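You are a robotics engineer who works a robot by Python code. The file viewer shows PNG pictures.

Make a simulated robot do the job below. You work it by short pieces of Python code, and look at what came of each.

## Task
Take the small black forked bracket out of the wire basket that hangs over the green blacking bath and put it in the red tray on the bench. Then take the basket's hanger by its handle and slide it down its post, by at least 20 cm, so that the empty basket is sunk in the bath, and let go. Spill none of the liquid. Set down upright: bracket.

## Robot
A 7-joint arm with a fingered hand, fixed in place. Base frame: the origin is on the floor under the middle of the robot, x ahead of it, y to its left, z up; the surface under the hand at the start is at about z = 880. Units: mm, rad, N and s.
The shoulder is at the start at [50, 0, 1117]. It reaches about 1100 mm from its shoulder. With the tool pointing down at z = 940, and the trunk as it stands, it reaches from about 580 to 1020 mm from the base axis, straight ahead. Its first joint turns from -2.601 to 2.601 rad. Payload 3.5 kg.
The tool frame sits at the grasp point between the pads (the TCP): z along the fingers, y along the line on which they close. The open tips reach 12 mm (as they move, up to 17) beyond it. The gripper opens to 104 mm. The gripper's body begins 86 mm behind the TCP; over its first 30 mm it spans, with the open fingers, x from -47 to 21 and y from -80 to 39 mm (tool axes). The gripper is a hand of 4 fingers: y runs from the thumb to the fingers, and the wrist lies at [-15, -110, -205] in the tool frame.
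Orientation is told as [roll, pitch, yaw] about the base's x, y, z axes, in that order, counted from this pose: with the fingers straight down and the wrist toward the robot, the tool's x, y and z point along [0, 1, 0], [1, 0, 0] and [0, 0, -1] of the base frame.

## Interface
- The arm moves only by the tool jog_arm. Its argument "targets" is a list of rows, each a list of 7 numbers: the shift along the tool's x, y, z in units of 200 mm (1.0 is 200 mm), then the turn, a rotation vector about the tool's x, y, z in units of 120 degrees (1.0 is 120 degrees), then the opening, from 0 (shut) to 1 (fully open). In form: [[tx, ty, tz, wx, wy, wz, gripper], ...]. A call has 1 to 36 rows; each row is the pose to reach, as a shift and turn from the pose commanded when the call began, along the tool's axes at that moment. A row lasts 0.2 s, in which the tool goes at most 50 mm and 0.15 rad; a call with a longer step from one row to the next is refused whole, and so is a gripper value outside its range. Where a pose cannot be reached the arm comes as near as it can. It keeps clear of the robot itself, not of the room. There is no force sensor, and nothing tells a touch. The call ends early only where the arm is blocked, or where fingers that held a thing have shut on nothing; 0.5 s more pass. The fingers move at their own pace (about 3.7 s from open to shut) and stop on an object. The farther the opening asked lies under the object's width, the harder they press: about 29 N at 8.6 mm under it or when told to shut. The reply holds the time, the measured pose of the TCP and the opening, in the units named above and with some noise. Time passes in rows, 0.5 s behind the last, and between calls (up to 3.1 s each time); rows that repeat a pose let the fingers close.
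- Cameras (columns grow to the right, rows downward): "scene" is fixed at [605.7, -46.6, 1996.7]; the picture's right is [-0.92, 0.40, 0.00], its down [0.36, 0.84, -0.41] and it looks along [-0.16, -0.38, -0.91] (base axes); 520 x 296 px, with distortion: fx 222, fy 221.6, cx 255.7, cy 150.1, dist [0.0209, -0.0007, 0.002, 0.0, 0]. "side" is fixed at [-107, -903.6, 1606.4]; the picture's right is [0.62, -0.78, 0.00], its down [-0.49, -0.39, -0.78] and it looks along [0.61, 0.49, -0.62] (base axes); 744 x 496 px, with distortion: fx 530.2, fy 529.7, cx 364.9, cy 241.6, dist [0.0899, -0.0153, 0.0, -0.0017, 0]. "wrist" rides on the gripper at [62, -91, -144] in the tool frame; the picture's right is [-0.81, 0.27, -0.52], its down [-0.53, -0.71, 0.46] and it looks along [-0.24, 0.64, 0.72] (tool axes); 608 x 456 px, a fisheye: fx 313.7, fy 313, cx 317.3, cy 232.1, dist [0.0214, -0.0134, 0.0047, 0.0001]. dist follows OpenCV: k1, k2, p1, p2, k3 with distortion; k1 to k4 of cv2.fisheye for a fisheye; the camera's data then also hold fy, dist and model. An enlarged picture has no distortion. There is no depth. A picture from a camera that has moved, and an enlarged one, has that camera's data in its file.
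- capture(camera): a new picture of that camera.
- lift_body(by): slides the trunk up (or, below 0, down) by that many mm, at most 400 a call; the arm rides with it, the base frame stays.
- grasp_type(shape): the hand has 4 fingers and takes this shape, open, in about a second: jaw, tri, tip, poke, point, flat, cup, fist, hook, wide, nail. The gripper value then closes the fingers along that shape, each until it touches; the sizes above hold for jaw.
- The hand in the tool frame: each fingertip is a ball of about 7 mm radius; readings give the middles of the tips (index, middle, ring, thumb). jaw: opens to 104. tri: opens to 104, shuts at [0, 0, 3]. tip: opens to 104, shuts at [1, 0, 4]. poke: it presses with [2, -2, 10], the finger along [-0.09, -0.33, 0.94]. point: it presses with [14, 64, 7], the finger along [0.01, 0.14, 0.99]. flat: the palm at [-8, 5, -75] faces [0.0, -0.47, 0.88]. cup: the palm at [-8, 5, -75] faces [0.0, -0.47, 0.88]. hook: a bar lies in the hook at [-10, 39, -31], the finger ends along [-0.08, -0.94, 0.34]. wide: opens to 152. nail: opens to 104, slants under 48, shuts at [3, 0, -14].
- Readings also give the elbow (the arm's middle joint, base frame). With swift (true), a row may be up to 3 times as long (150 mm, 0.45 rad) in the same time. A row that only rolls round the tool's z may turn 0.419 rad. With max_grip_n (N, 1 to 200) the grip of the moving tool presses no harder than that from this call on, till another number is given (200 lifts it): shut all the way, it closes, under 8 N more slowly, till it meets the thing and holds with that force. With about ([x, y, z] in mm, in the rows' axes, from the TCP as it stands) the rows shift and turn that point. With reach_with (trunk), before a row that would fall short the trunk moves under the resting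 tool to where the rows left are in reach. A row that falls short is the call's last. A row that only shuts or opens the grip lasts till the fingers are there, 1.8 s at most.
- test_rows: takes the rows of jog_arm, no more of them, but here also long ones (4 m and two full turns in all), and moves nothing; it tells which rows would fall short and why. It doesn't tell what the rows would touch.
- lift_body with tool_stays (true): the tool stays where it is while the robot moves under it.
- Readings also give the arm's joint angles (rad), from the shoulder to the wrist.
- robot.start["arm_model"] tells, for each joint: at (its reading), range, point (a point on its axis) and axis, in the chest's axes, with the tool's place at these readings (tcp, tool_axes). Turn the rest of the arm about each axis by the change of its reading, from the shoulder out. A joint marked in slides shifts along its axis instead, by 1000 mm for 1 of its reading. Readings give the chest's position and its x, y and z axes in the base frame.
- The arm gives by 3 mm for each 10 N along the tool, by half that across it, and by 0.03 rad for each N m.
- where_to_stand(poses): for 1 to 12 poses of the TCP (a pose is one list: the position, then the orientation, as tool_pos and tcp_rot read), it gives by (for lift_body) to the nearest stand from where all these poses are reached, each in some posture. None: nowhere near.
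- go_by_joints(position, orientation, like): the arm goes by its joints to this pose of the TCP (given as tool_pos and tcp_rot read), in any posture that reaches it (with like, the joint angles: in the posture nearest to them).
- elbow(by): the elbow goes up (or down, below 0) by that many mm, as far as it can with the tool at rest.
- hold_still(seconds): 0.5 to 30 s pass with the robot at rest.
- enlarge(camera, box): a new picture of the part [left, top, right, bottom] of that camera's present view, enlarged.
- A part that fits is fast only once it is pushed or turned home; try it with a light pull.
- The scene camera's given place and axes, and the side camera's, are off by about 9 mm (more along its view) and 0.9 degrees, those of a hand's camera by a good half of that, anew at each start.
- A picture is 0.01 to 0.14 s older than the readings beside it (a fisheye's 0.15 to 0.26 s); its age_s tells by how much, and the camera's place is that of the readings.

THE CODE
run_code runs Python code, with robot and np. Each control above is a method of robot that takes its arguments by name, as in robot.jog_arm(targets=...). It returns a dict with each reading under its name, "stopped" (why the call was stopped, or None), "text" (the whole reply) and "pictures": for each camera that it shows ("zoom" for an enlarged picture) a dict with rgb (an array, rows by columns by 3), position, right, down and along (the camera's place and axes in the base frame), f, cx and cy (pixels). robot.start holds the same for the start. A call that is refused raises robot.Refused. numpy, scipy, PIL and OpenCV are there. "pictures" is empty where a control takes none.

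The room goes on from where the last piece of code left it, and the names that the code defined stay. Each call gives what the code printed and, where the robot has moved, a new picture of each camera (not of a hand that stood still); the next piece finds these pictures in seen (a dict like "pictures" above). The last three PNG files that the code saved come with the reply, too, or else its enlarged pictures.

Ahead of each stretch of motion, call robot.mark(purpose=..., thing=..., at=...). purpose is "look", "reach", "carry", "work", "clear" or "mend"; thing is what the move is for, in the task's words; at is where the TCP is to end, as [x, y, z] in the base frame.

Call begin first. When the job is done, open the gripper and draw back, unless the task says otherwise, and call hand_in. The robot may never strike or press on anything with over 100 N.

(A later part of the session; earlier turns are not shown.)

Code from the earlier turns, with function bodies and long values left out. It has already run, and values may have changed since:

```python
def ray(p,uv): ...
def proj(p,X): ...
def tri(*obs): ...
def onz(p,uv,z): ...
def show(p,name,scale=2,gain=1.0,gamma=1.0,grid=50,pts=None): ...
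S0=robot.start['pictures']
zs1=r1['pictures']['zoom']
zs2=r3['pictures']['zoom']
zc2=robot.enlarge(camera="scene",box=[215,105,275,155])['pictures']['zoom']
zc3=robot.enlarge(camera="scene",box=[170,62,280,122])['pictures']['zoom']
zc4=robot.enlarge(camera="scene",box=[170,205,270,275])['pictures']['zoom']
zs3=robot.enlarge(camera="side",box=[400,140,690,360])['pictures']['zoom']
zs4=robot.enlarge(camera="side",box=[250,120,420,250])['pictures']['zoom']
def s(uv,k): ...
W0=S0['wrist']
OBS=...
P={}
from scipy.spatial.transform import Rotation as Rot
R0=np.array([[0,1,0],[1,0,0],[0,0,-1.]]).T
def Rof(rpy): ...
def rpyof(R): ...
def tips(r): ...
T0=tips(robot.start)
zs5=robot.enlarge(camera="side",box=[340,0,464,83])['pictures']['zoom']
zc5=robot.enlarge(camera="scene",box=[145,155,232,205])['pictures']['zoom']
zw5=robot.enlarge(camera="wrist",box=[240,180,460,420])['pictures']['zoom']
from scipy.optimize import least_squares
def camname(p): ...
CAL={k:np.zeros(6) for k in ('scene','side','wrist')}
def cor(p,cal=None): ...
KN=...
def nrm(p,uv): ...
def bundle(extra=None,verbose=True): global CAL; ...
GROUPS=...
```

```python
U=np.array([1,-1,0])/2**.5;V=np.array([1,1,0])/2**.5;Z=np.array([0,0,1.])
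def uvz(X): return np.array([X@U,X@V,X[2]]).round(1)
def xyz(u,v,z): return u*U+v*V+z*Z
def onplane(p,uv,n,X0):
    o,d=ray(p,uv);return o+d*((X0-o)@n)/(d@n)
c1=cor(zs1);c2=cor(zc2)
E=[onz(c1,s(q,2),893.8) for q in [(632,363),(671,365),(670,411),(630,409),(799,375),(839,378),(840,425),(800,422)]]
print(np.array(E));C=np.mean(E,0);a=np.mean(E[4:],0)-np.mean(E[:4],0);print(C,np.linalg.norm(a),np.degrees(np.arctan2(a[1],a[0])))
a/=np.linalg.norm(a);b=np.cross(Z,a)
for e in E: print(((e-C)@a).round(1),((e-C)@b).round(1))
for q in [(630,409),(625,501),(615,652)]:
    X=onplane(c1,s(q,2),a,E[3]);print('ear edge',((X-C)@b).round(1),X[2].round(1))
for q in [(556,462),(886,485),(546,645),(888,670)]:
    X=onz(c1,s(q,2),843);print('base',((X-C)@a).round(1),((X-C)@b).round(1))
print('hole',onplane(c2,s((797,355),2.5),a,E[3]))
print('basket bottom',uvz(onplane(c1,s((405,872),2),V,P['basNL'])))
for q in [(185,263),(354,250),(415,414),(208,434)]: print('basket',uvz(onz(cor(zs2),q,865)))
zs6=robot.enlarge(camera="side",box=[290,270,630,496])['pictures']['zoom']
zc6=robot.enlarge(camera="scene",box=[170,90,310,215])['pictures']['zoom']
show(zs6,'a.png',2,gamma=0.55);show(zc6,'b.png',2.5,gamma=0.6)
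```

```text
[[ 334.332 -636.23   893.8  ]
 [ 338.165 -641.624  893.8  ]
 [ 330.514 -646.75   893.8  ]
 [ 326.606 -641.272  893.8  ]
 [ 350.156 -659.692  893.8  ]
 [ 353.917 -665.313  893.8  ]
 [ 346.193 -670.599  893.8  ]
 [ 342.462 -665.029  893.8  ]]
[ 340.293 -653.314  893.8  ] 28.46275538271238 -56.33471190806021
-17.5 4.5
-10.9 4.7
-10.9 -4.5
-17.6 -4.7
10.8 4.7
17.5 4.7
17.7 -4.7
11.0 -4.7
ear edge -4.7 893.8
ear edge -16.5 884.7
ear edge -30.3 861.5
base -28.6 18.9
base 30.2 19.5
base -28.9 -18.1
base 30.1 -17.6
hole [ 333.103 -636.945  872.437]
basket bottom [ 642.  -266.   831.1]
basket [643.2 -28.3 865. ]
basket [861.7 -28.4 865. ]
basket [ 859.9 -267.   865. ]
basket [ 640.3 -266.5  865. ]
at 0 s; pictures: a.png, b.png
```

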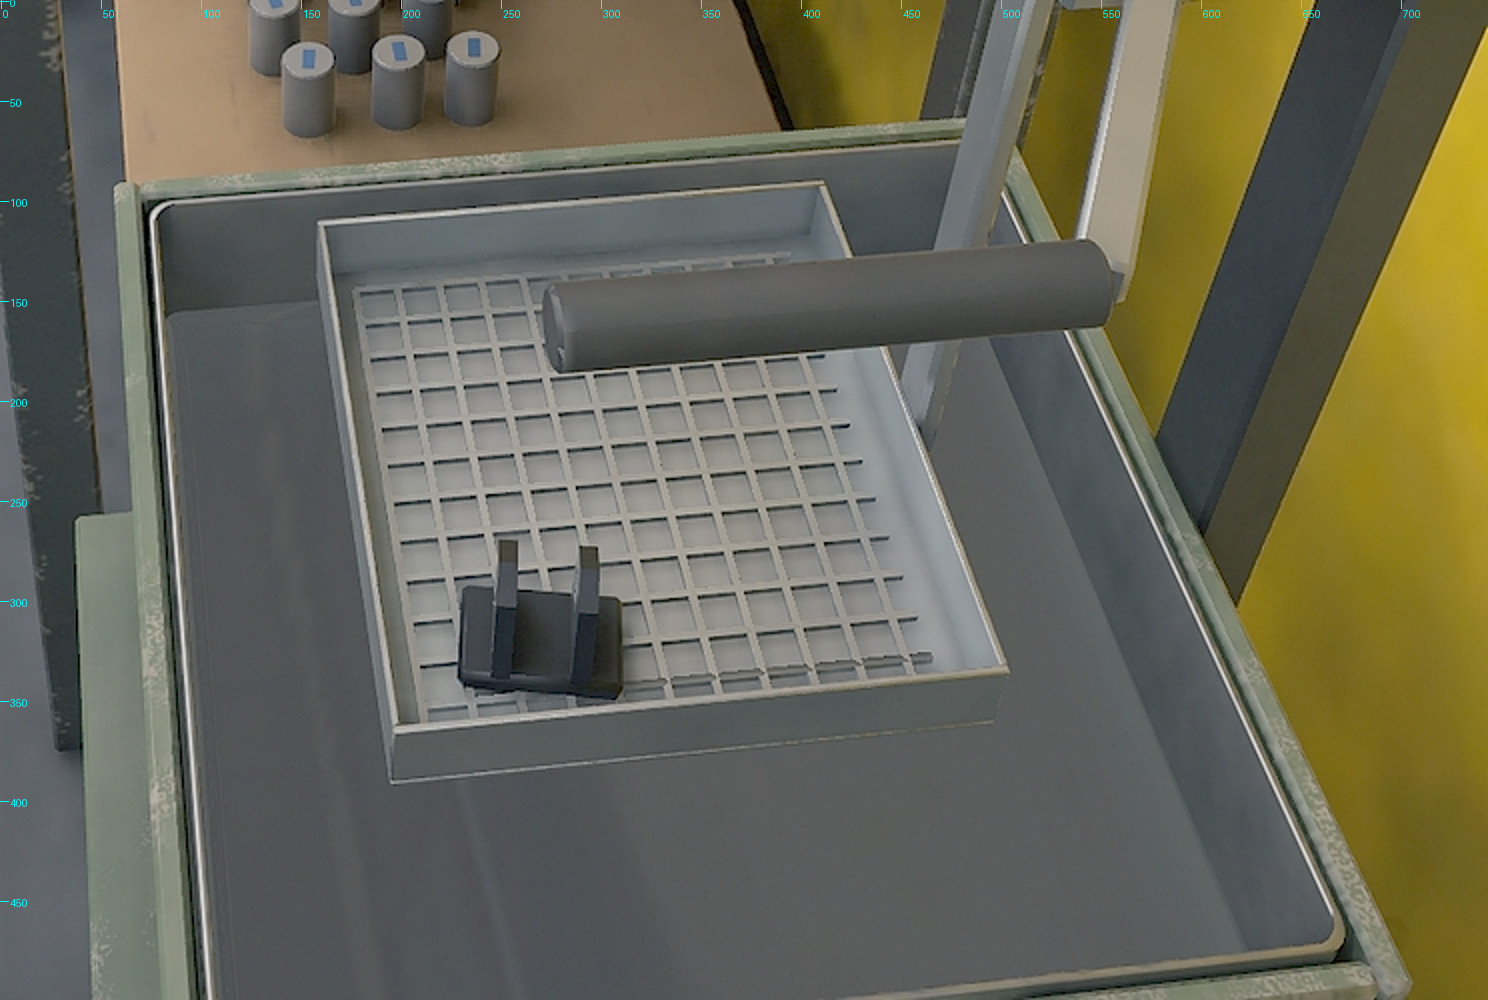

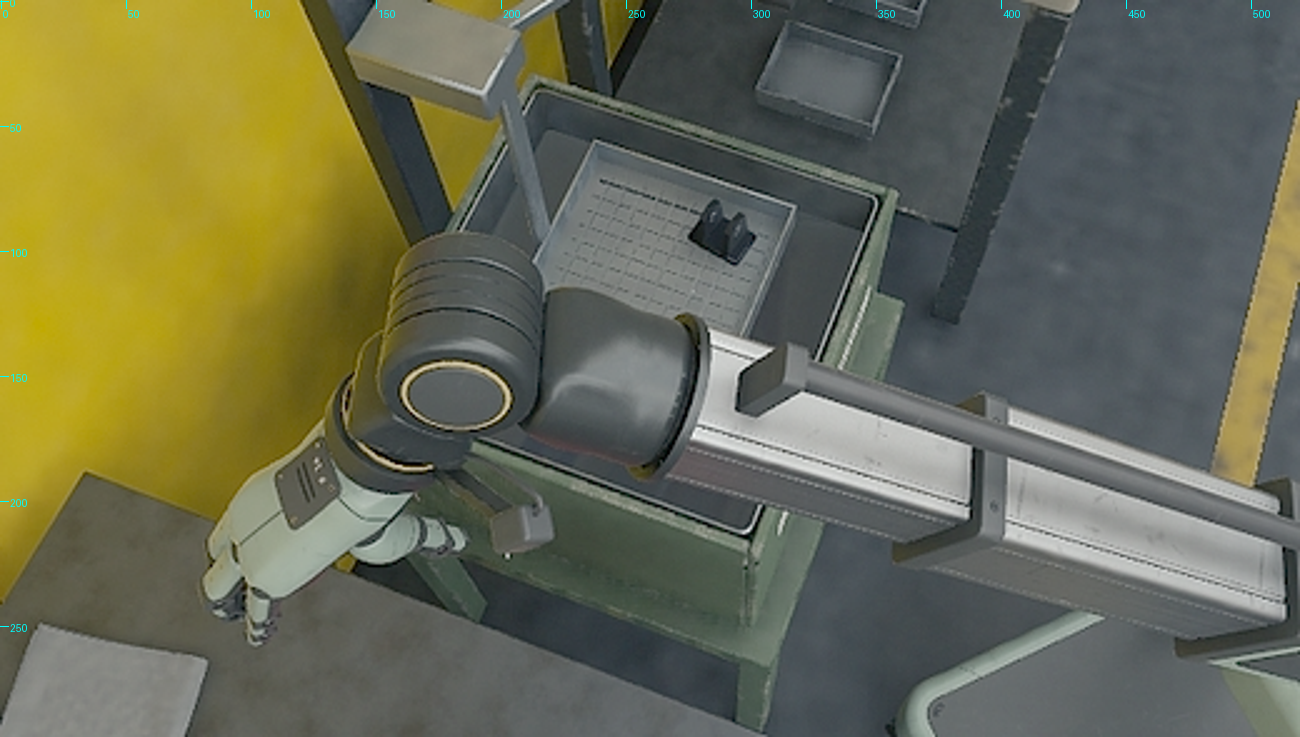

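```python
X=onz(c1,s((615,652),2),843);bb=(X-C)@b;print('ear foot b',bb)
print('shoulder z',onplane(c1,s((625,501),2),b,C+b*bb))
print('base bottom',onplane(c1,s((876,697),2),b,C-b*19.5))
c6=cor(zs6);d6=cor(zc6)
for n,q1,q2 in [('bathFL',(118,184),(751,543)),('bathNR',(1408,985),(533,74))]:
    X,e=tri((c6,s(q1,2)),(d6,s(q2,2.5)));P[n]=X;print(n,uvz(X),e)
rim=onz(c6,s((250,196),2),P['bathFL'][2]);print(uvz(rim),'liquid',uvz(onplane(c6,s((250,305),2),V,rim)))
print('tray floor',uvz(onplane(cor(zs4),s((1076,343),2),V,P['trayFR']-V*4)),'tray bottom',uvz(onplane(cor(zs4),s((524,645),2),V,P['trayNL'])))
TR=np.mean([P[k] for k in GROUPS[0]],0);print(TR,uvz(TR))
for k in P: print(k,uvz(P[k]))

from scipy.interpolate import CubicSpline,PchipInterpolator
cmd={'p':np.array([720.,-316,1254]),'R':Rof([0,0,0]),'g':1.0}
def rows_of(poses):
    out=[]
    for p,R,g in poses:
        t=cmd['R'].T@(np.array(p)-cmd['p'])/200
        w=Rot.from_matrix(cmd['R'].T@R).as_rotvec()/np.radians(120)
        out.append([float(x) for x in list(t)+list(w)+[min(1,max(0,g))]])
    return out
def path(way,n,ease=True):
    # way: list of (pos, rpy, g); smooth curve from the commanded pose
    W=np.array([list(cmd['p'])+list(rpyof(cmd['R']))+[cmd['g']]]+[list(p)+list(r)+[g] for p,r,g in way])
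    d=np.r_[0,np.cumsum(np.linalg.norm(np.diff(W[:,:3],axis=0),axis=1)+1e-3)];d/=d[-1]
    f=PchipInterpolator(d,W)
    t=np.arange(1,n+1)/n
    if ease:
        k=.25;vm=1/(1-k)
        t=np.where(t<k,vm*t*t/(2*k),np.where(t>1-k,1-vm*(1-t)**2/(2*k),vm*(t-k/2)))
    return [(w[:3],Rof(w[3:6]),w[6]) for w in f(t)]
def steps(poses):
    ps=[(cmd['p'],cmd['R'],0)]+poses
    return max(np.linalg.norm(b[0]-a[0]) for a,b in zip(ps,ps[1:])),max(Rot.from_matrix(a[1].T@b[1]).magnitude() for a,b in zip(ps,ps[1:]))
def go(poses,**kw):
    global last
    r=robot.jog_arm(targets=rows_of(poses),**kw);last=r
    cmd['p'],cmd['R'],cmd['g']=np.array(poses[-1][0]),poses[-1][1],poses[-1][2]
    print(r['text']);print('stopped',r['stopped'],'err',np.array(r['tool_pos'])-cmd['p'])
    return r
yaw=np.radians(-56.3)
pp=path([(xyz(715,60,1120),[0,0,yaw*.55],.8),(xyz(703,-195,945),[0,0,yaw],62/104)],18)
print(steps(pp));print(robot.test_rows(targets=rows_of(pp))['text'])
```

```text
ear foot b -18.360739779621785
shoulder z [ 315.195 -648.753  887.42 ]
base bottom [ 339.838 -687.808  837.482]
bathFL [564.7  58.1 808.6] [5.4, 5.4]
bathNR [ 983.5 -360.4  799.8] [0.2, 0.2]
[619.2  43.5 808.6] liquid [618.5  43.5 733.5]
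tray floor [741.5 477.4 888.1] tray bottom [551.4 324.6 883.5]
[ 743.395 -173.534  922.075] [648.4 403.  922.1]
trayFL [546.5 473.3 922. ]
trayFR [745.3 481.4 922.2]
trayNR [749.6 332.5 922.2]
trayNL [552.1 324.6 921.8]
tabNL [443.7 229.3 879.2]
carFL [ 861.8 -115.4 1140.1]
carFR [ 983.  -115.4 1140.2]
carNR [ 982.3 -181.3 1140.2]
carNL [ 861.7 -181.7 1140. ]
postFL [ 987.3 -125.3 1249.3]
postFR [1018.3 -125.1 1250.2]
postNR [1018.3 -171.5 1249.6]
postNL [ 987.5 -171.5 1249.6]
hFree [ 672.4 -307.9 1120.6]
hRoot [ 820.6 -308.  1120.1]
basNL [ 643.  -266.   864.8]
basNR [ 860.7 -266.7  864.8]
earL [ 687.  -218.8  893.8]
earR [ 715.5 -224.4  893.8]
baseFL [ 679.4 -195.9  841.4]
baseFR [ 736.3 -207.3  841.5]
clothNL [950.5 336.2 888.9]
clothNR [1099.1  365.2  887.7]
clothFR [1068.9  506.6  900. ]
clothFL [924.5 482.2 886.7]
bathFL [564.7  58.1 808.6]
bathNR [ 983.5 -360.4  799.8]
(np.float64(42.43286424484735), 0.0888982217199573)
every row is in reach
fingertips at the last pose, as now bent (base frame): [[396.0, -680.0, 941.0], [382.0, -690.0, 940.0], [368.0, -700.0, 944.0], [326.0, -586.0, 942.0]]
at 0 s; pictures: scene, wrist, side
```

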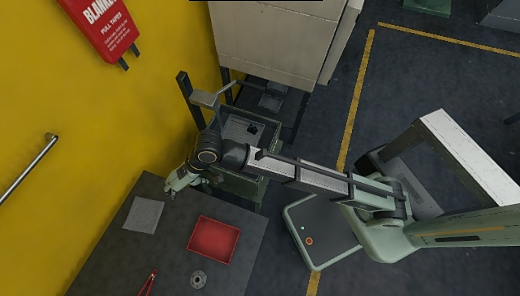

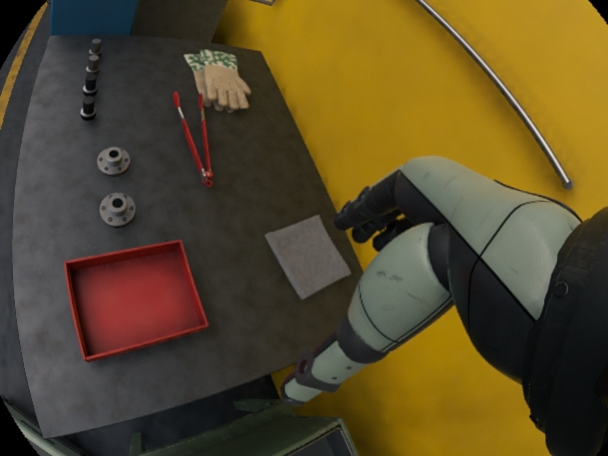

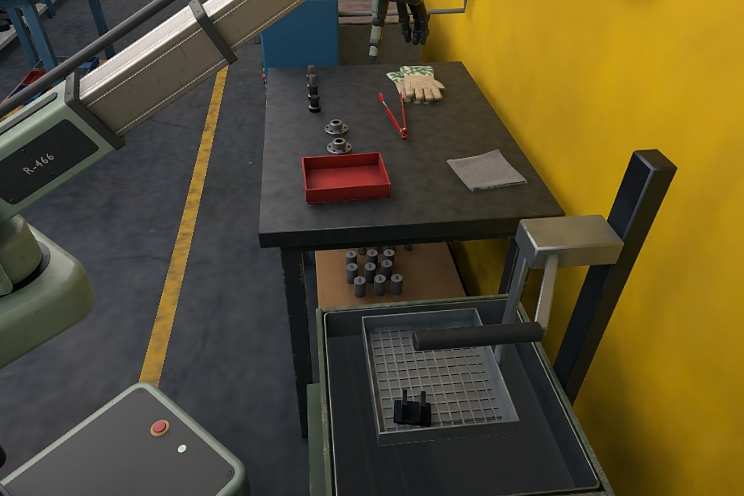

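```python
Rg=Rof([0,0,yaw])
G=np.array([340.0,-653.0,875])+Rg[:,0]*2.0
robot.mark(purpose="reach",thing="small black forked bracket",at=[float(x) for x in G])
r=robot.grasp_type(shape="tri");print(r['text'])
pre=G+[0,0,52]
pp=path([(xyz(716,20,1120),[0,0,yaw*.6],.78),(xyz(703,-190,985),[0,0,yaw],62/104),(pre,[0,0,yaw],62/104)],20)
print(steps(pp))
r=go(pp)
zw=robot.enlarge(camera="wrist",box=[200,190,400,390])['pictures']['zoom']
zs=robot.enlarge(camera="side",box=[350,340,480,450])['pictures']['zoom']
T1=tips(r);pts=np.vstack([T1,E])
show(cor(zw),'a.png',2,gamma=.6,pts=pts);show(cor(zs),'b.png',2,gamma=.6,pts=pts)
```

```text
clock: 0.9
tool_pos: [719.9, -316.1, 1254.2]
tcp_rot: [0.0, 0.0, 0.001]
gripper_width: 102.0
shape: tri
fingertips: [[9.0, 57.9, 2.5], [-9.1, 59.3, 3.8], [-24.9, -6.3, -49.9], [0.5, -59.8, 1.9]]
joint angles: [0.534, 2.054, 0.194, 0.14, 0.312, -1.484, -0.469]
elbow: [534.9, -285.2, 1410.6]
trunk travel left (down, up): [-602.0, 108.0]
chest position: [-0.4, 0.6, 1115.9]
chest axes: [[1.0, 0.0, 0.0003], [0.0, 1.0, 0.0001], [-0.0003, -0.0001, 1.0]]
(np.float64(43.006786817669514), 0.08555840925500499)
clock: 6.0
tool_pos: [340.4, -652.3, 927.0]
tcp_rot: [-0.002, 0.0, -0.979]
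gripper_width: 63.3
shape: tri
fingertips: [[9.2, 37.2, 3.8], [-8.8, 37.2, 3.8], [-24.7, -6.5, -54.9], [-0.4, -39.8, 2.9]]
joint angles: [1.204, 1.597, 0.127, 0.08, 0.161, -0.967, -0.274]
elbow: [235.9, -472.7, 1131.6]
joints allow a turn about the tool's z of: [2.269, -1.92]
trunk travel left (down, up): [-602.0, 108.0]
chest position: [0.2, 0.4, 1116.0]
chest axes: [[1.0, 0.0, 0.0008], [0.0, 1.0, 0.0005], [-0.0008, -0.0005, 1.0]]
stopped None err [-1.264 -0.41   0.   ]
at 6 s; pictures: scene, wrist, side, a.png, b.png
```

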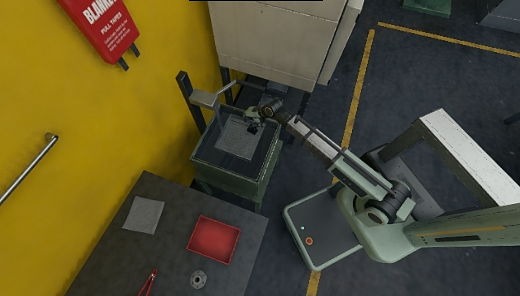

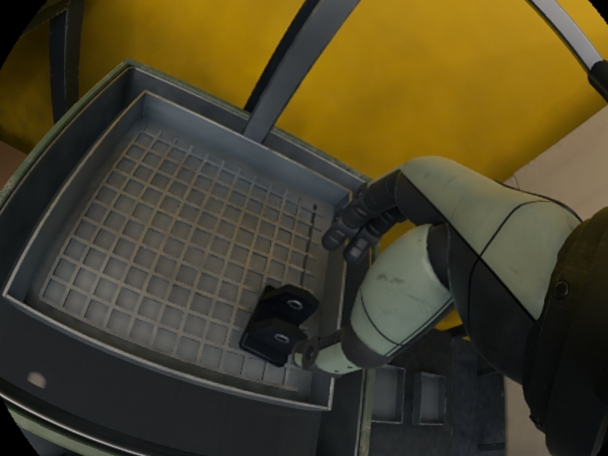

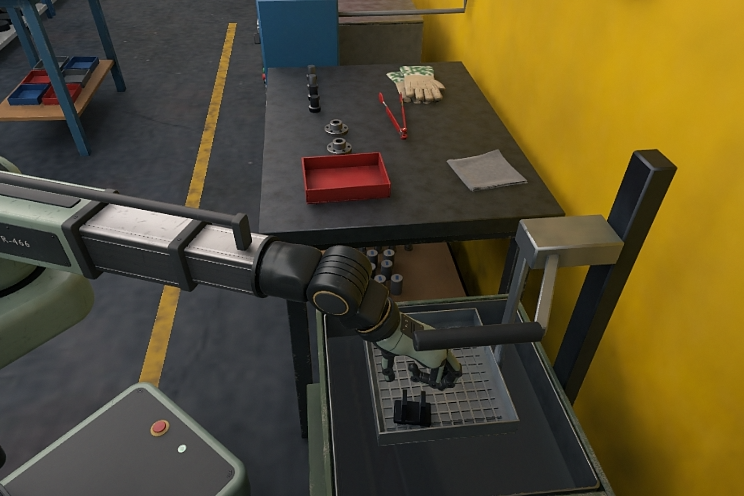

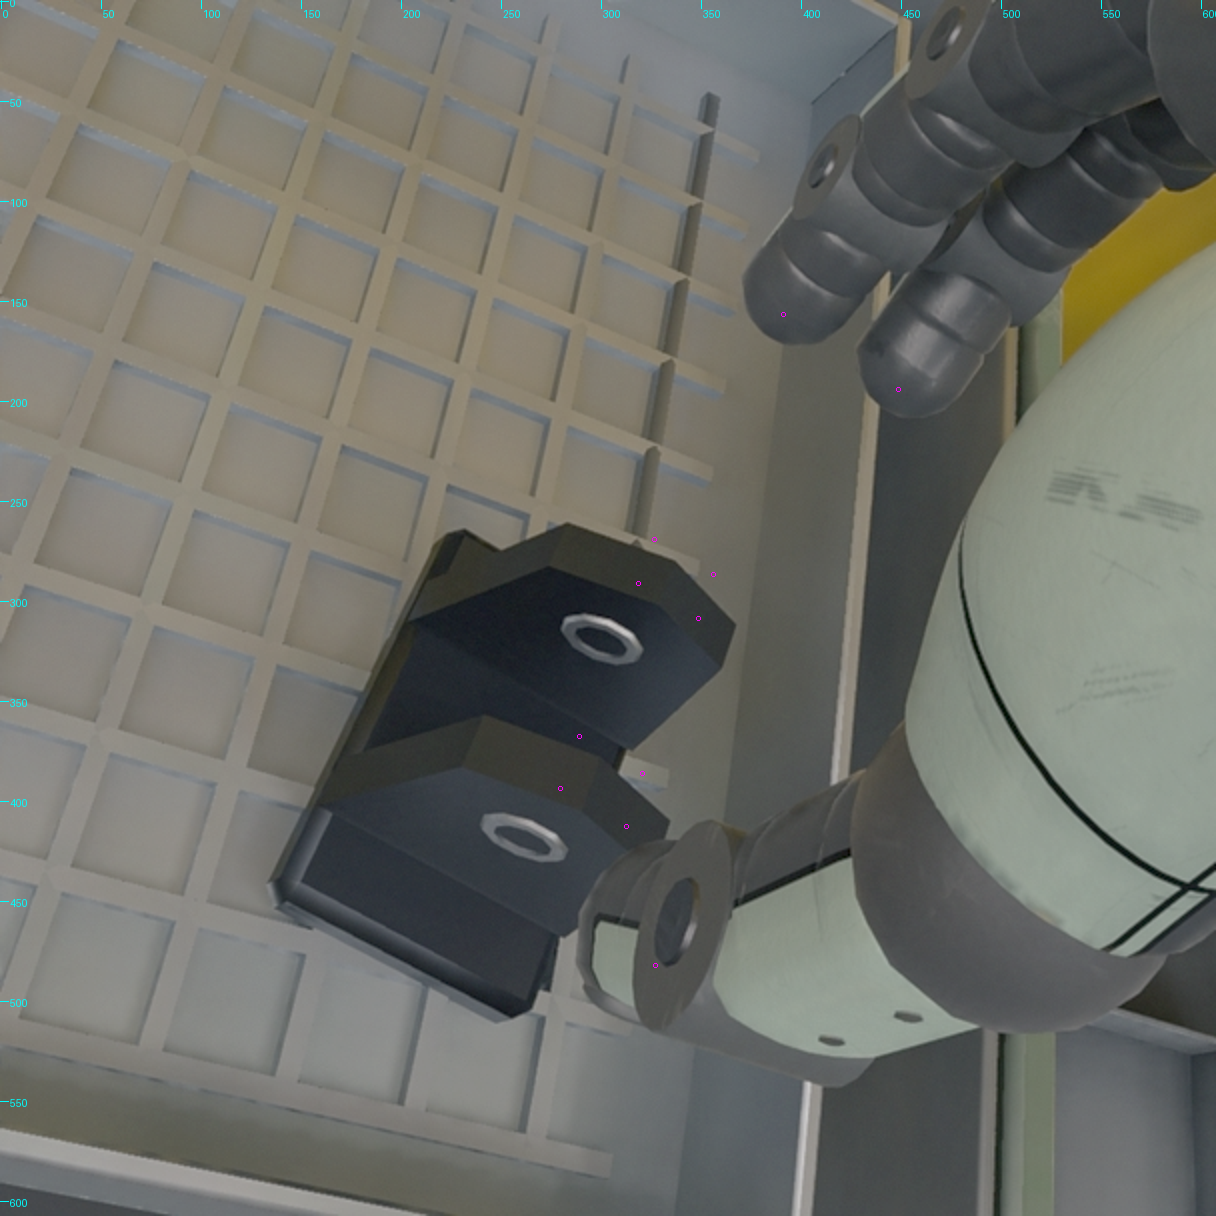

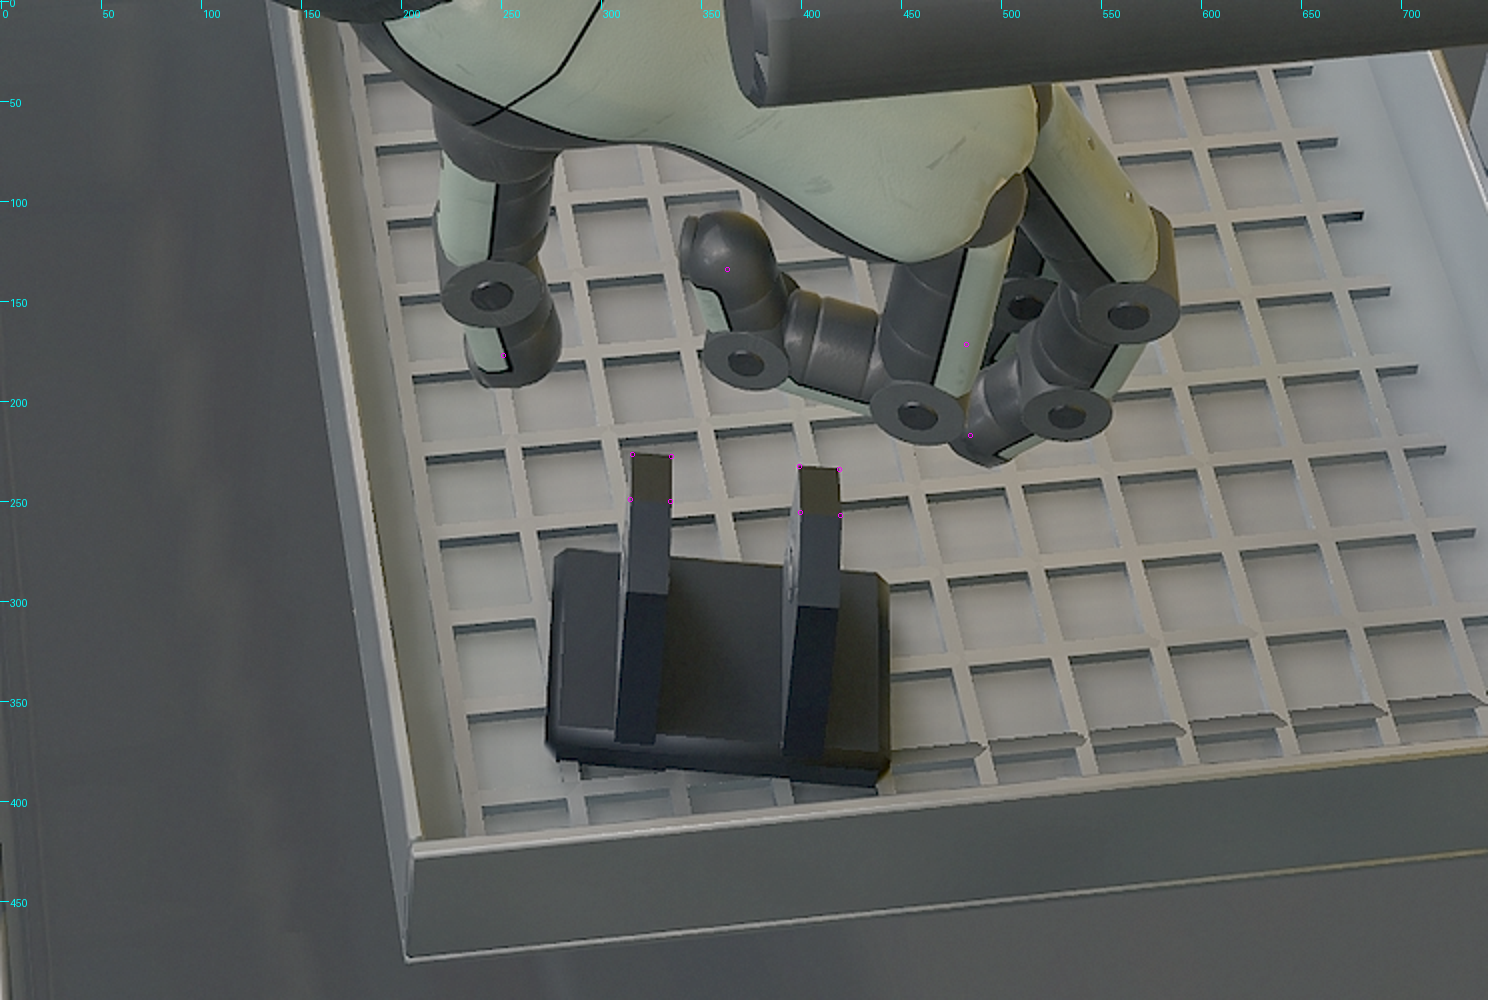

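```python
for k in ('earL','earR'): OBS.pop(k)
GROUPS.remove(['earL','earR'])
new={'Ri+':((550,567),(799,375)),'Ri0':((660,600),(800,422)),'Ri-':((722,668),(797,515)),
'Ro+':((567,522),(839,378)),'Ro0':((676,558),(840,425)),'Ro-':((736,626),(838,518)),
'Lo+':((463,766),(632,363)),'Lo0':((583,809),(630,409)),'Li+':((484,715),(671,365)),'Li0':((603,757),(670,411)),'Li-':((669,822),(668,504)),
'Lfoot-':((563,937),(615,652)),'Rfoot-':((633,750),(783,662))}
for k,(q1,q2) in new.items(): OBS[k]=[(zw,s(q1,2)),(zs1,s(q2,2))]
W1=seen['wrist']
OBS['basNL'].append((W1,(331,409)))
OBS['basFL']=[(W1,(3,294)),(zs6,s((318,221),2))]
OBS['basFR']=[(W1,(144,90.5)),(zs6,s((825,181),2))]
GROUPS[2]=['basNL','basNR','basFL','basFR']
KN+=[(zw,s((800,287),2),T1[0],1.2),(zw,s((916,362),2),T1[1],1.2),(zs,s((514,343),2),T1[3],1.2),(zs,s((728,254),2),T1[2],1.5),(zs,s((988,422),2),T1[1],1.5)]
bundle()
Cb=np.mean([P[k] for k in('Ri0','Ro0','Li0','Lo0')],0)
aa=np.mean([P['Ro'+k]+P['Ri'+k]-P['Lo'+k]-P['Li'+k] for k in '+0'],0)
print(Cb,np.degrees(np.arctan2(aa[1],aa[0])),np.linalg.norm(P['Ro0']-P['Lo0']))
print('in tool',Rof(r['tcp_rot']).T@(Cb-r['tool_pos']))
```

```text
trayFL [719.4 -51.8 922.5] [0.7, 1.2, 1.7]
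trayFR [ 865.5 -186.9  922.7] [0.5, 0.4, 0.7]
trayNR [ 763.1 -295.   922.7] [0.5, 1.2, 1.6]
trayNL [ 618.2 -160.8  922.3] [0.5, 1.2, 1.2]
tabNL [ 474.2 -151.2  879.4] [0.6, 1.6, 1.6]
carFL [ 525.7 -691.9 1140. ] [0.6, 0.6]
carFR [ 611.3 -777.7 1140.1] [0.4, 0.4]
carNR [ 564.1 -823.9 1140.1] [0.4, 0.4]
carNL [ 478.6 -738.8 1140. ] [0.4, 0.4]
postFL [ 607.7 -788.  1249.1] [0.0, 0.0]
postFR [ 629.8 -809.8 1249.9] [0.0, 0.0]
postNR [ 596.8 -842.6 1249.4] [0.3, 0.3]
postNL [ 575.  -820.8 1249.4] [0.4, 0.4]
hFree [ 255.  -694.1 1121.1] [0.1, 0.1]
hRoot [ 359.7 -799.  1120.5] [0.3, 0.3]
basNL [ 263.3 -643.4  865.7] [0.3, 0.5, 0.4]
basNR [ 416.7 -797.7  865.6] [0.4, 0.4]
baseFL [ 338.9 -619.3  842.3] [0.5, 0.5]
baseFR [ 371.  -667.6  842.3] [0.4, 0.4]
clothNL [ 907.5 -434.7  889. ] [0.5, 0.7, 0.3]
clothNR [1033.2 -519.4  887.6] [0.3, 0.3]
clothFR [1111.8 -398.1  900.2] [0.4, 0.4]
clothFL [ 992.5 -313.1  887.1] [0.1, 0.1]
Ri+ [ 356.8 -655.6  880.2] [0.1, 0.1]
Ri0 [ 345.3 -663.3  886.7] [0.6, 0.6]
Ri- [ 333.4 -671.   880.4] [0.3, 0.3]
Ro+ [ 360.9 -661.3  880.1] [0.3, 0.3]
Ro0 [ 349.  -668.9  886.7] [0.5, 0.5]
Ro- [ 337.2 -676.7  880.4] [0.2, 0.2]
Lo+ [ 341.  -631.4  879.7] [0.1, 0.1]
Lo0 [ 329.1 -639.   886.3] [0.2, 0.2]
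Li+ [ 344.8 -637.   879.9] [0.1, 0.1]
Li0 [ 332.9 -644.7  886.6] [0.2, 0.2]
Li- [ 321.4 -652.5  880. ] [0.1, 0.1]
Lfoot- [ 312.7 -650.   844.1] [0.0, 0.0]
Rfoot- [ 328.7 -674.1  845.2] [0.1, 0.1]
basFL [ 432.8 -474.   865.5] [0.2, 0.2]
basFR [ 588.5 -629.   865.4] [0.3, 0.3]
{'scene': array([-0.985, -1.519,  5.562,  0.005,  0.018,  0.016]), 'side': array([-3.222,  2.817,  7.478, -0.007,  0.009, -0.006]), 'wrist': array([-3.979, -1.372, -7.518,  0.003, -0.009, -0.003])} 23.816406191090977
side [-0.1  0.2  0. ]
side [ 0.  -0.1 -0.1]
side [ 0.1 -0.1  0.1]
side [-0.1  0.3  0.4]
scene [ 1.6 -0.4  0.2]
scene [-0.7  0.2 -0.2]
wrist [1.5 0.2 1.5]
wrist [1.8 0.8 1.4]
wrist [ 0.9 -0.2  1.1]
wrist [4.2 0.1 0.9]
wrist [-0.7  1.1 -1.2]
wrist [-0.6  1.3 -1.4]
side [-0.8  0.5 -0.3]
side [-0.1 -0.8 -0.4]
side [-1.5  1.7 -0.5]
[ 339.093 -654.008  886.592] -56.49926877107725 35.89808370526335
in tool [-1.957  0.688 40.412]
at 6 s; pictures: none, as the robot has not moved
```

```python
G=np.array([339.8,-653.8,870.0])
robot.mark(purpose="reach",thing="small black forked bracket",at=[float(x) for x in G])
pp=path([(G,[0,0,yaw],62/104)],5)
pp+=[(G,Rg,62/104),(G,Rg,0.0)]
r=go(pp)
zw=robot.enlarge(camera="wrist",box=[200,190,400,390])['pictures']['zoom']
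zs=robot.enlarge(camera="side",box=[350,350,480,460])['pictures']['zoom']
BK=np.array([P[k] for k in new])
pts=np.vstack([tips(r),BK])
show(cor(zw),'a.png',1.5,gamma=.6,pts=pts);show(cor(zs),'b.png',1.5,gamma=.6,pts=pts)
rG=r;zwG=zw
```

```text
clock: 9.6
tool_pos: [339.3, -651.9, 869.6]
tcp_rot: [-0.002, -0.002, -0.979]
gripper_width: 25.2
shape: tri
fingertips: [[7.5, 20.5, 4.7], [-8.9, 21.2, 3.8], [-25.1, -6.6, -62.9], [-0.4, -23.9, 2.3]]
joint angles: [1.208, 1.503, 0.127, 0.082, 0.176, -0.876, -0.298]
elbow: [231.0, -476.6, 1083.4]
joints allow a turn about the tool's z of: [2.443, -2.094]
trunk travel left (down, up): [-602.0, 108.0]
chest position: [0.2, 0.3, 1116.0]
chest axes: [[1.0, 0.0, 0.0008], [0.0, 1.0, 0.0005], [-0.0008, -0.0005, 1.0]]
stopped None err [-0.5  1.9 -0.4]
at 10 s; pictures: scene, wrist, side, a.png, b.png
```

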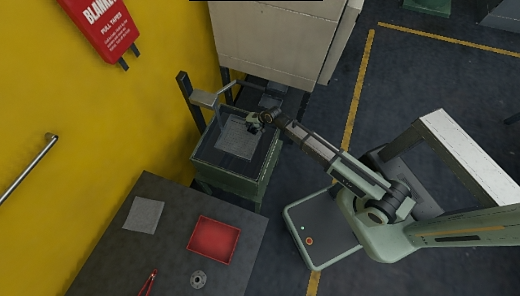

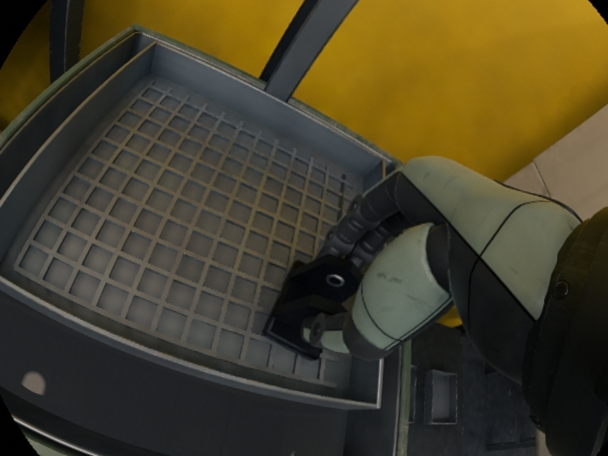

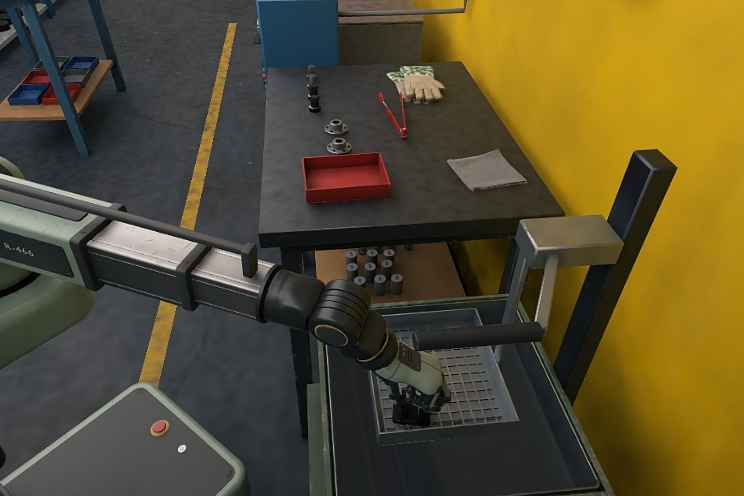

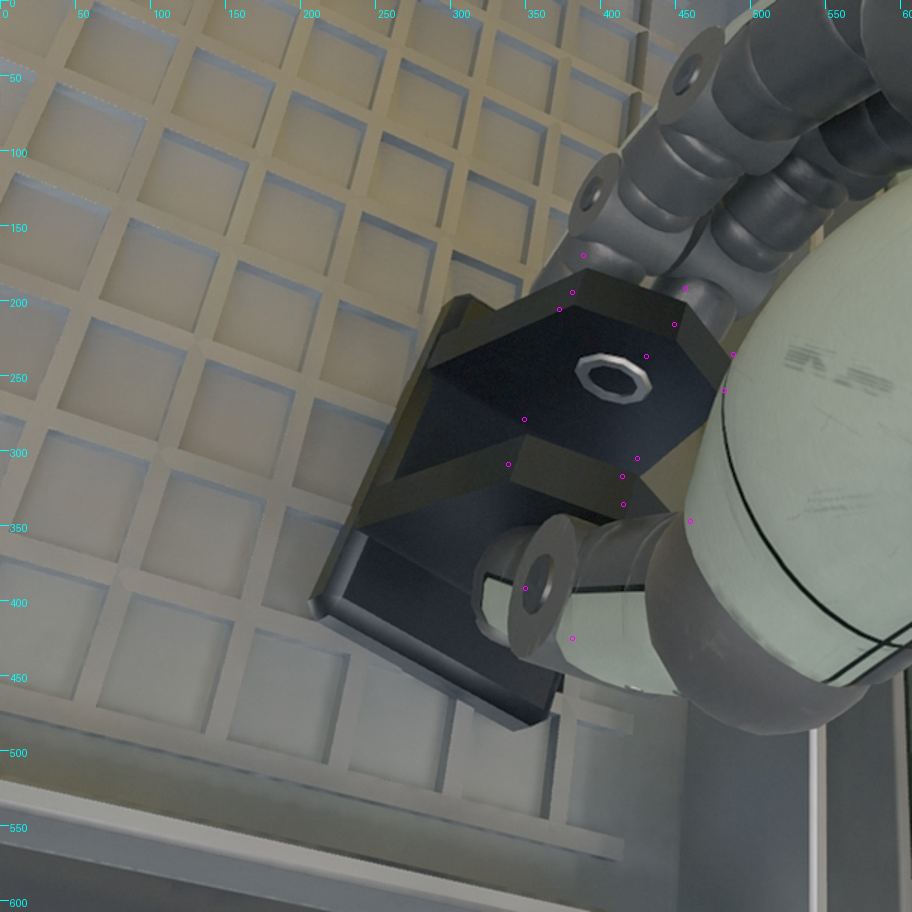

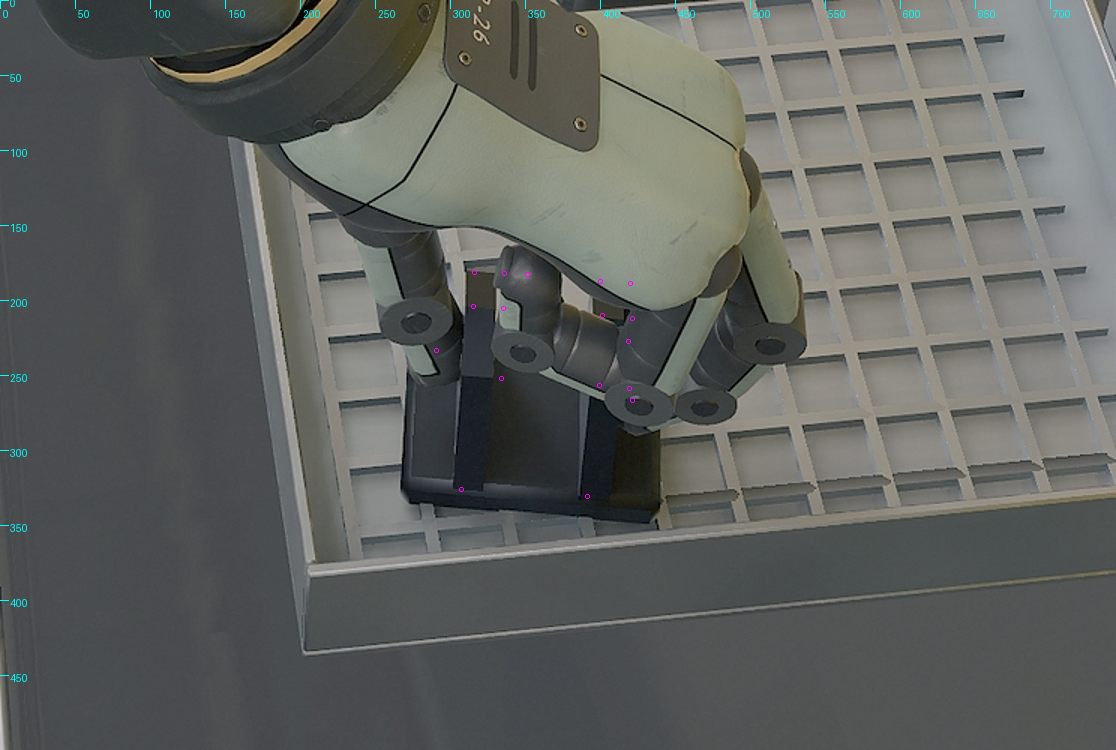

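```python
TR=np.mean([P[k] for k in GROUPS[0]],0)
yawT=np.radians(-43)
robot.mark(purpose="carry",thing="small black forked bracket",at=[float(TR[0]),float(TR[1]),920.])
hov=np.array([TR[0],TR[1],945])
pp=path([(G+[0,0,25],[0,0,yaw],0),(G+[0,0,65]+V*12,[0,0,yaw],0),(xyz(692,-90,990),[0,0,yaw+.04],0),(xyz(665,230,1015),[0,0,yawT-.04],0),
 (hov+[0,0,45]-V*22,[0,0,yawT],0),(hov,[0,0,yawT],0)],28)
print(steps(pp))
for p_,_,_ in pp: print(uvz(p_),end=' ')
t=robot.test_rows(targets=rows_of(pp))['text'];print(t)
if t.startswith('every row'):
    r=go(pp)
    zw=robot.enlarge(camera="wrist",box=[200,190,400,390])['pictures']['zoom']
    zs=robot.enlarge(camera="side",box=[285,120,409,210])['pictures']['zoom']
    BT=(BK-rG['tool_pos'])@Rof(rG['tcp_rot'])
    pts=np.vstack([tips(r),BT@Rof(r['tcp_rot']).T+r['tool_pos']])
    show(cor(zw),'a.png',1.5,gamma=.6,pts=pts);show(cor(zs),'b.png',2,gamma=.6,pts=pts)
```

```text
(np.float64(38.600641434434856), 0.018502525601876083)
[ 702.6 -222.   872.5] [ 702.6 -222.   880. ] [ 702.6 -222.   892.2] [ 702.6 -220.   910. ] [ 702.6 -212.1  931.4] [ 702.  -198.   948.1] [ 699.7 -171.2  964.8] [ 696.3 -135.6  979. ] [692.8 -99.3 988.4] [690.  -66.3 993.5] [687.3 -33.  997.9] [ 684.6    1.  1001.9] [ 681.9   35.4 1005.5] [ 679.2   70.1 1008.5] [ 676.4  104.9 1010.9] [ 673.5  139.7 1012.8] [ 670.4  174.5 1014.2] [ 667.1  208.9 1014.9] [ 663.5  243.4 1014.8] [ 658.7  281.  1012.4] [ 653.6  318.9 1007.5] [ 649.6  350.7 1000.7] [647.5 372.4 993.5] [646.9 385.4 984.6] [646.8 393.5 969.4] [646.9 398.3 955.9] [647.  400.8 947.7] [647.1 401.6 945. ] every row is in reach
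fingertips at the last pose, as now bent (base frame): [[762.0, -182.0, 940.0], [750.0, -195.0, 940.0], [719.0, -187.0, 1006.0], [723.0, -157.0, 941.0]]
clock: 16.3
tool_pos: [740.3, -175.2, 945.0]
tcp_rot: [0.002, 0.002, -0.754]
gripper_width: 24.3
shape: tri
fingertips: [[7.5, 20.5, 4.7], [-10.0, 20.9, 3.3], [-24.5, -3.6, -66.2], [-0.5, -23.8, 2.5]]
joint angles: [0.182, 1.627, 0.126, 0.086, -0.374, -1.093, 0.656]
elbow: [551.4, -89.2, 1144.1]
joints allow a turn about the tool's z of: [1.571, -2.618]
trunk travel left (down, up): [-602.0, 108.0]
chest position: [-0.2, 0.4, 1116.2]
chest axes: [[1.0, 0.0, 0.0], [0.0, 1.0, -0.0001], [0.0, 0.0001, 1.0]]
stopped None err [-1.241 -1.604  0.   ]
at 16 s; pictures: scene, wrist, side, a.png, b.png
```

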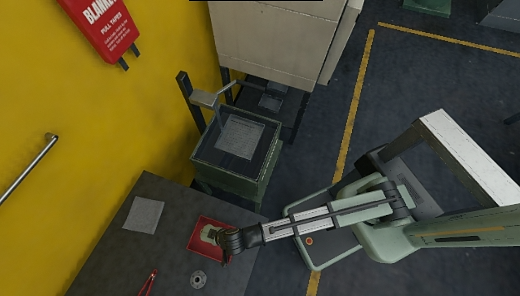

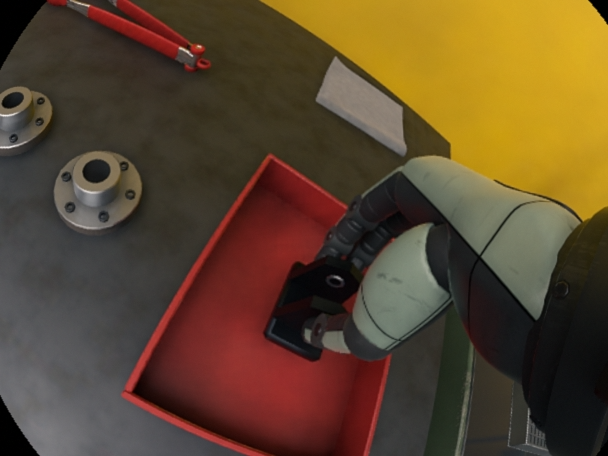

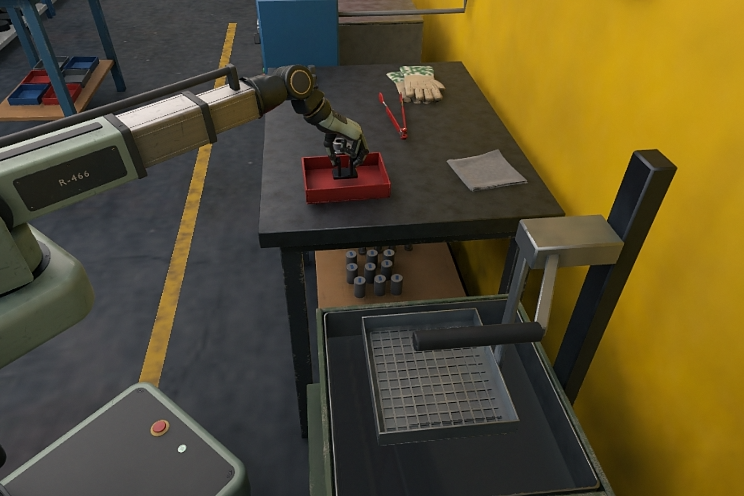

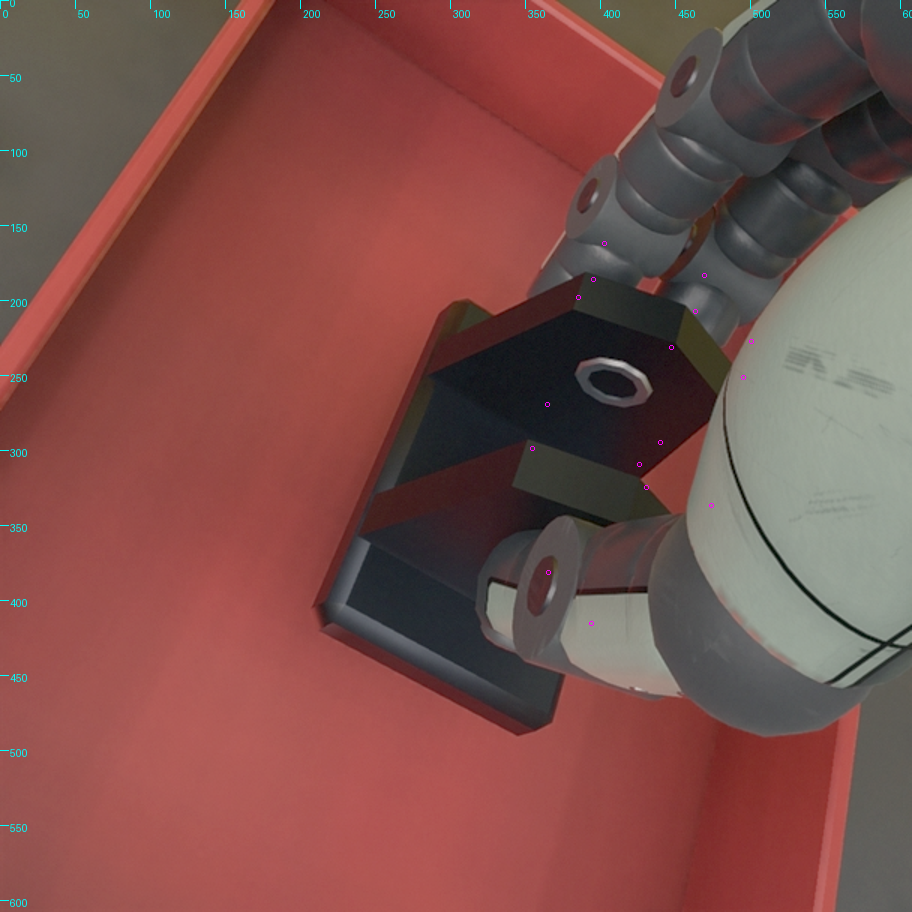

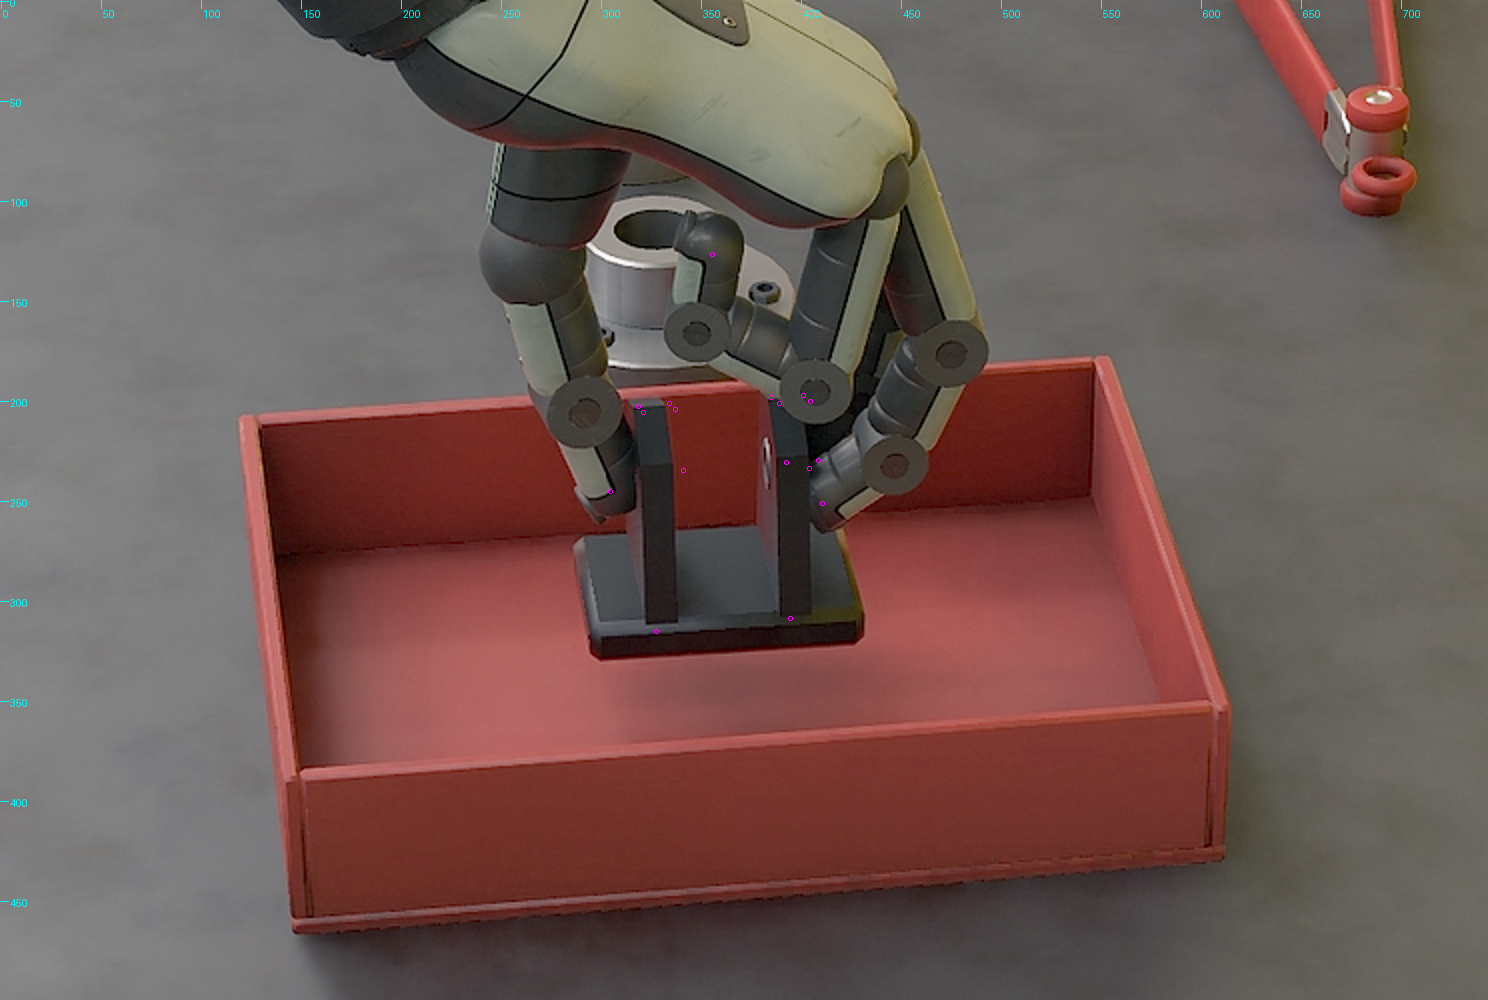

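```python
zsT=zs;zwT=zw
zw2=robot.enlarge(camera="wrist",box=[215,130,335,250])['pictures']['zoom']
show(zw2,'a.png',1.5,gamma=.7)
print(zw2['position'],zwT['position'],seen['wrist']['position'],np.array(r['tool_pos'])+Rof(r['tcp_rot'])@[62,-91,-144])
```

```text
[ 716.5  -66.7 1087.7] [ 716.5  -66.7 1087.7] [ 716.5  -66.7 1087.7] [ 716.421  -68.117 1089.305]
at 16 s; pictures: a.png
```

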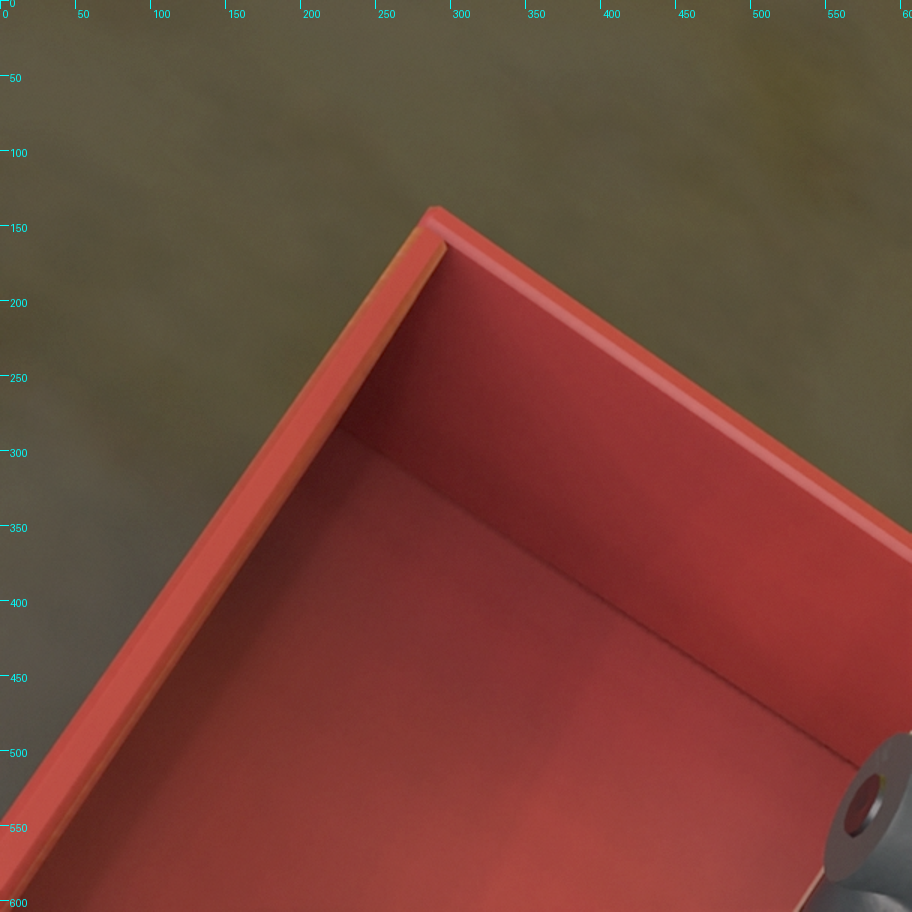

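```python
cs=cor(zsT);cw=cor(zw2);cwT=cor(zwT)
X,e=tri((cs,s((1109,356),2)),(cw,s((435,204),1.5)));print('rim',X,e)
Xi,e=tri((cs,s((1094,364),2)),(cw,s((446,243),1.5)));print('rim in',Xi,e)
print('floor',onplane(cs,s((1091,495),2),V,Xi))
ta=P['trayFR']-P['trayFL'];ta/=np.linalg.norm(ta)
print('floor w',onplane(cw,s((700,660),1.5),ta,Xi))
X,e=tri((cs,s((240,416),2)),(cor(seen['wrist']),(122,395)));print('rim FL',X,e)
F,e=tri((cs,s((779,615),2)),(cwT,s((642,478),1.5)));print('foot',F,e)
print('under',onplane(cs,s((782,648),2),np.cross(Z,ta),F-np.cross(Z,ta)*1))
```

```text
rim [ 864.387 -186.127  921.912] [1.6, 1.6]
rim in [ 859.106 -185.723  921.925] [1.7, 1.7]
floor [ 859.941 -186.558  888.864]
floor w [ 822.079 -225.813  885.574]
rim FL [717.886 -50.473 923.303] [1.5, 1.5]
foot [ 732.615 -197.773  921.62 ] [0.2, 0.2]
under [ 732.403 -198.939  913.985]
at 16 s; pictures: none, as the robot has not moved
```

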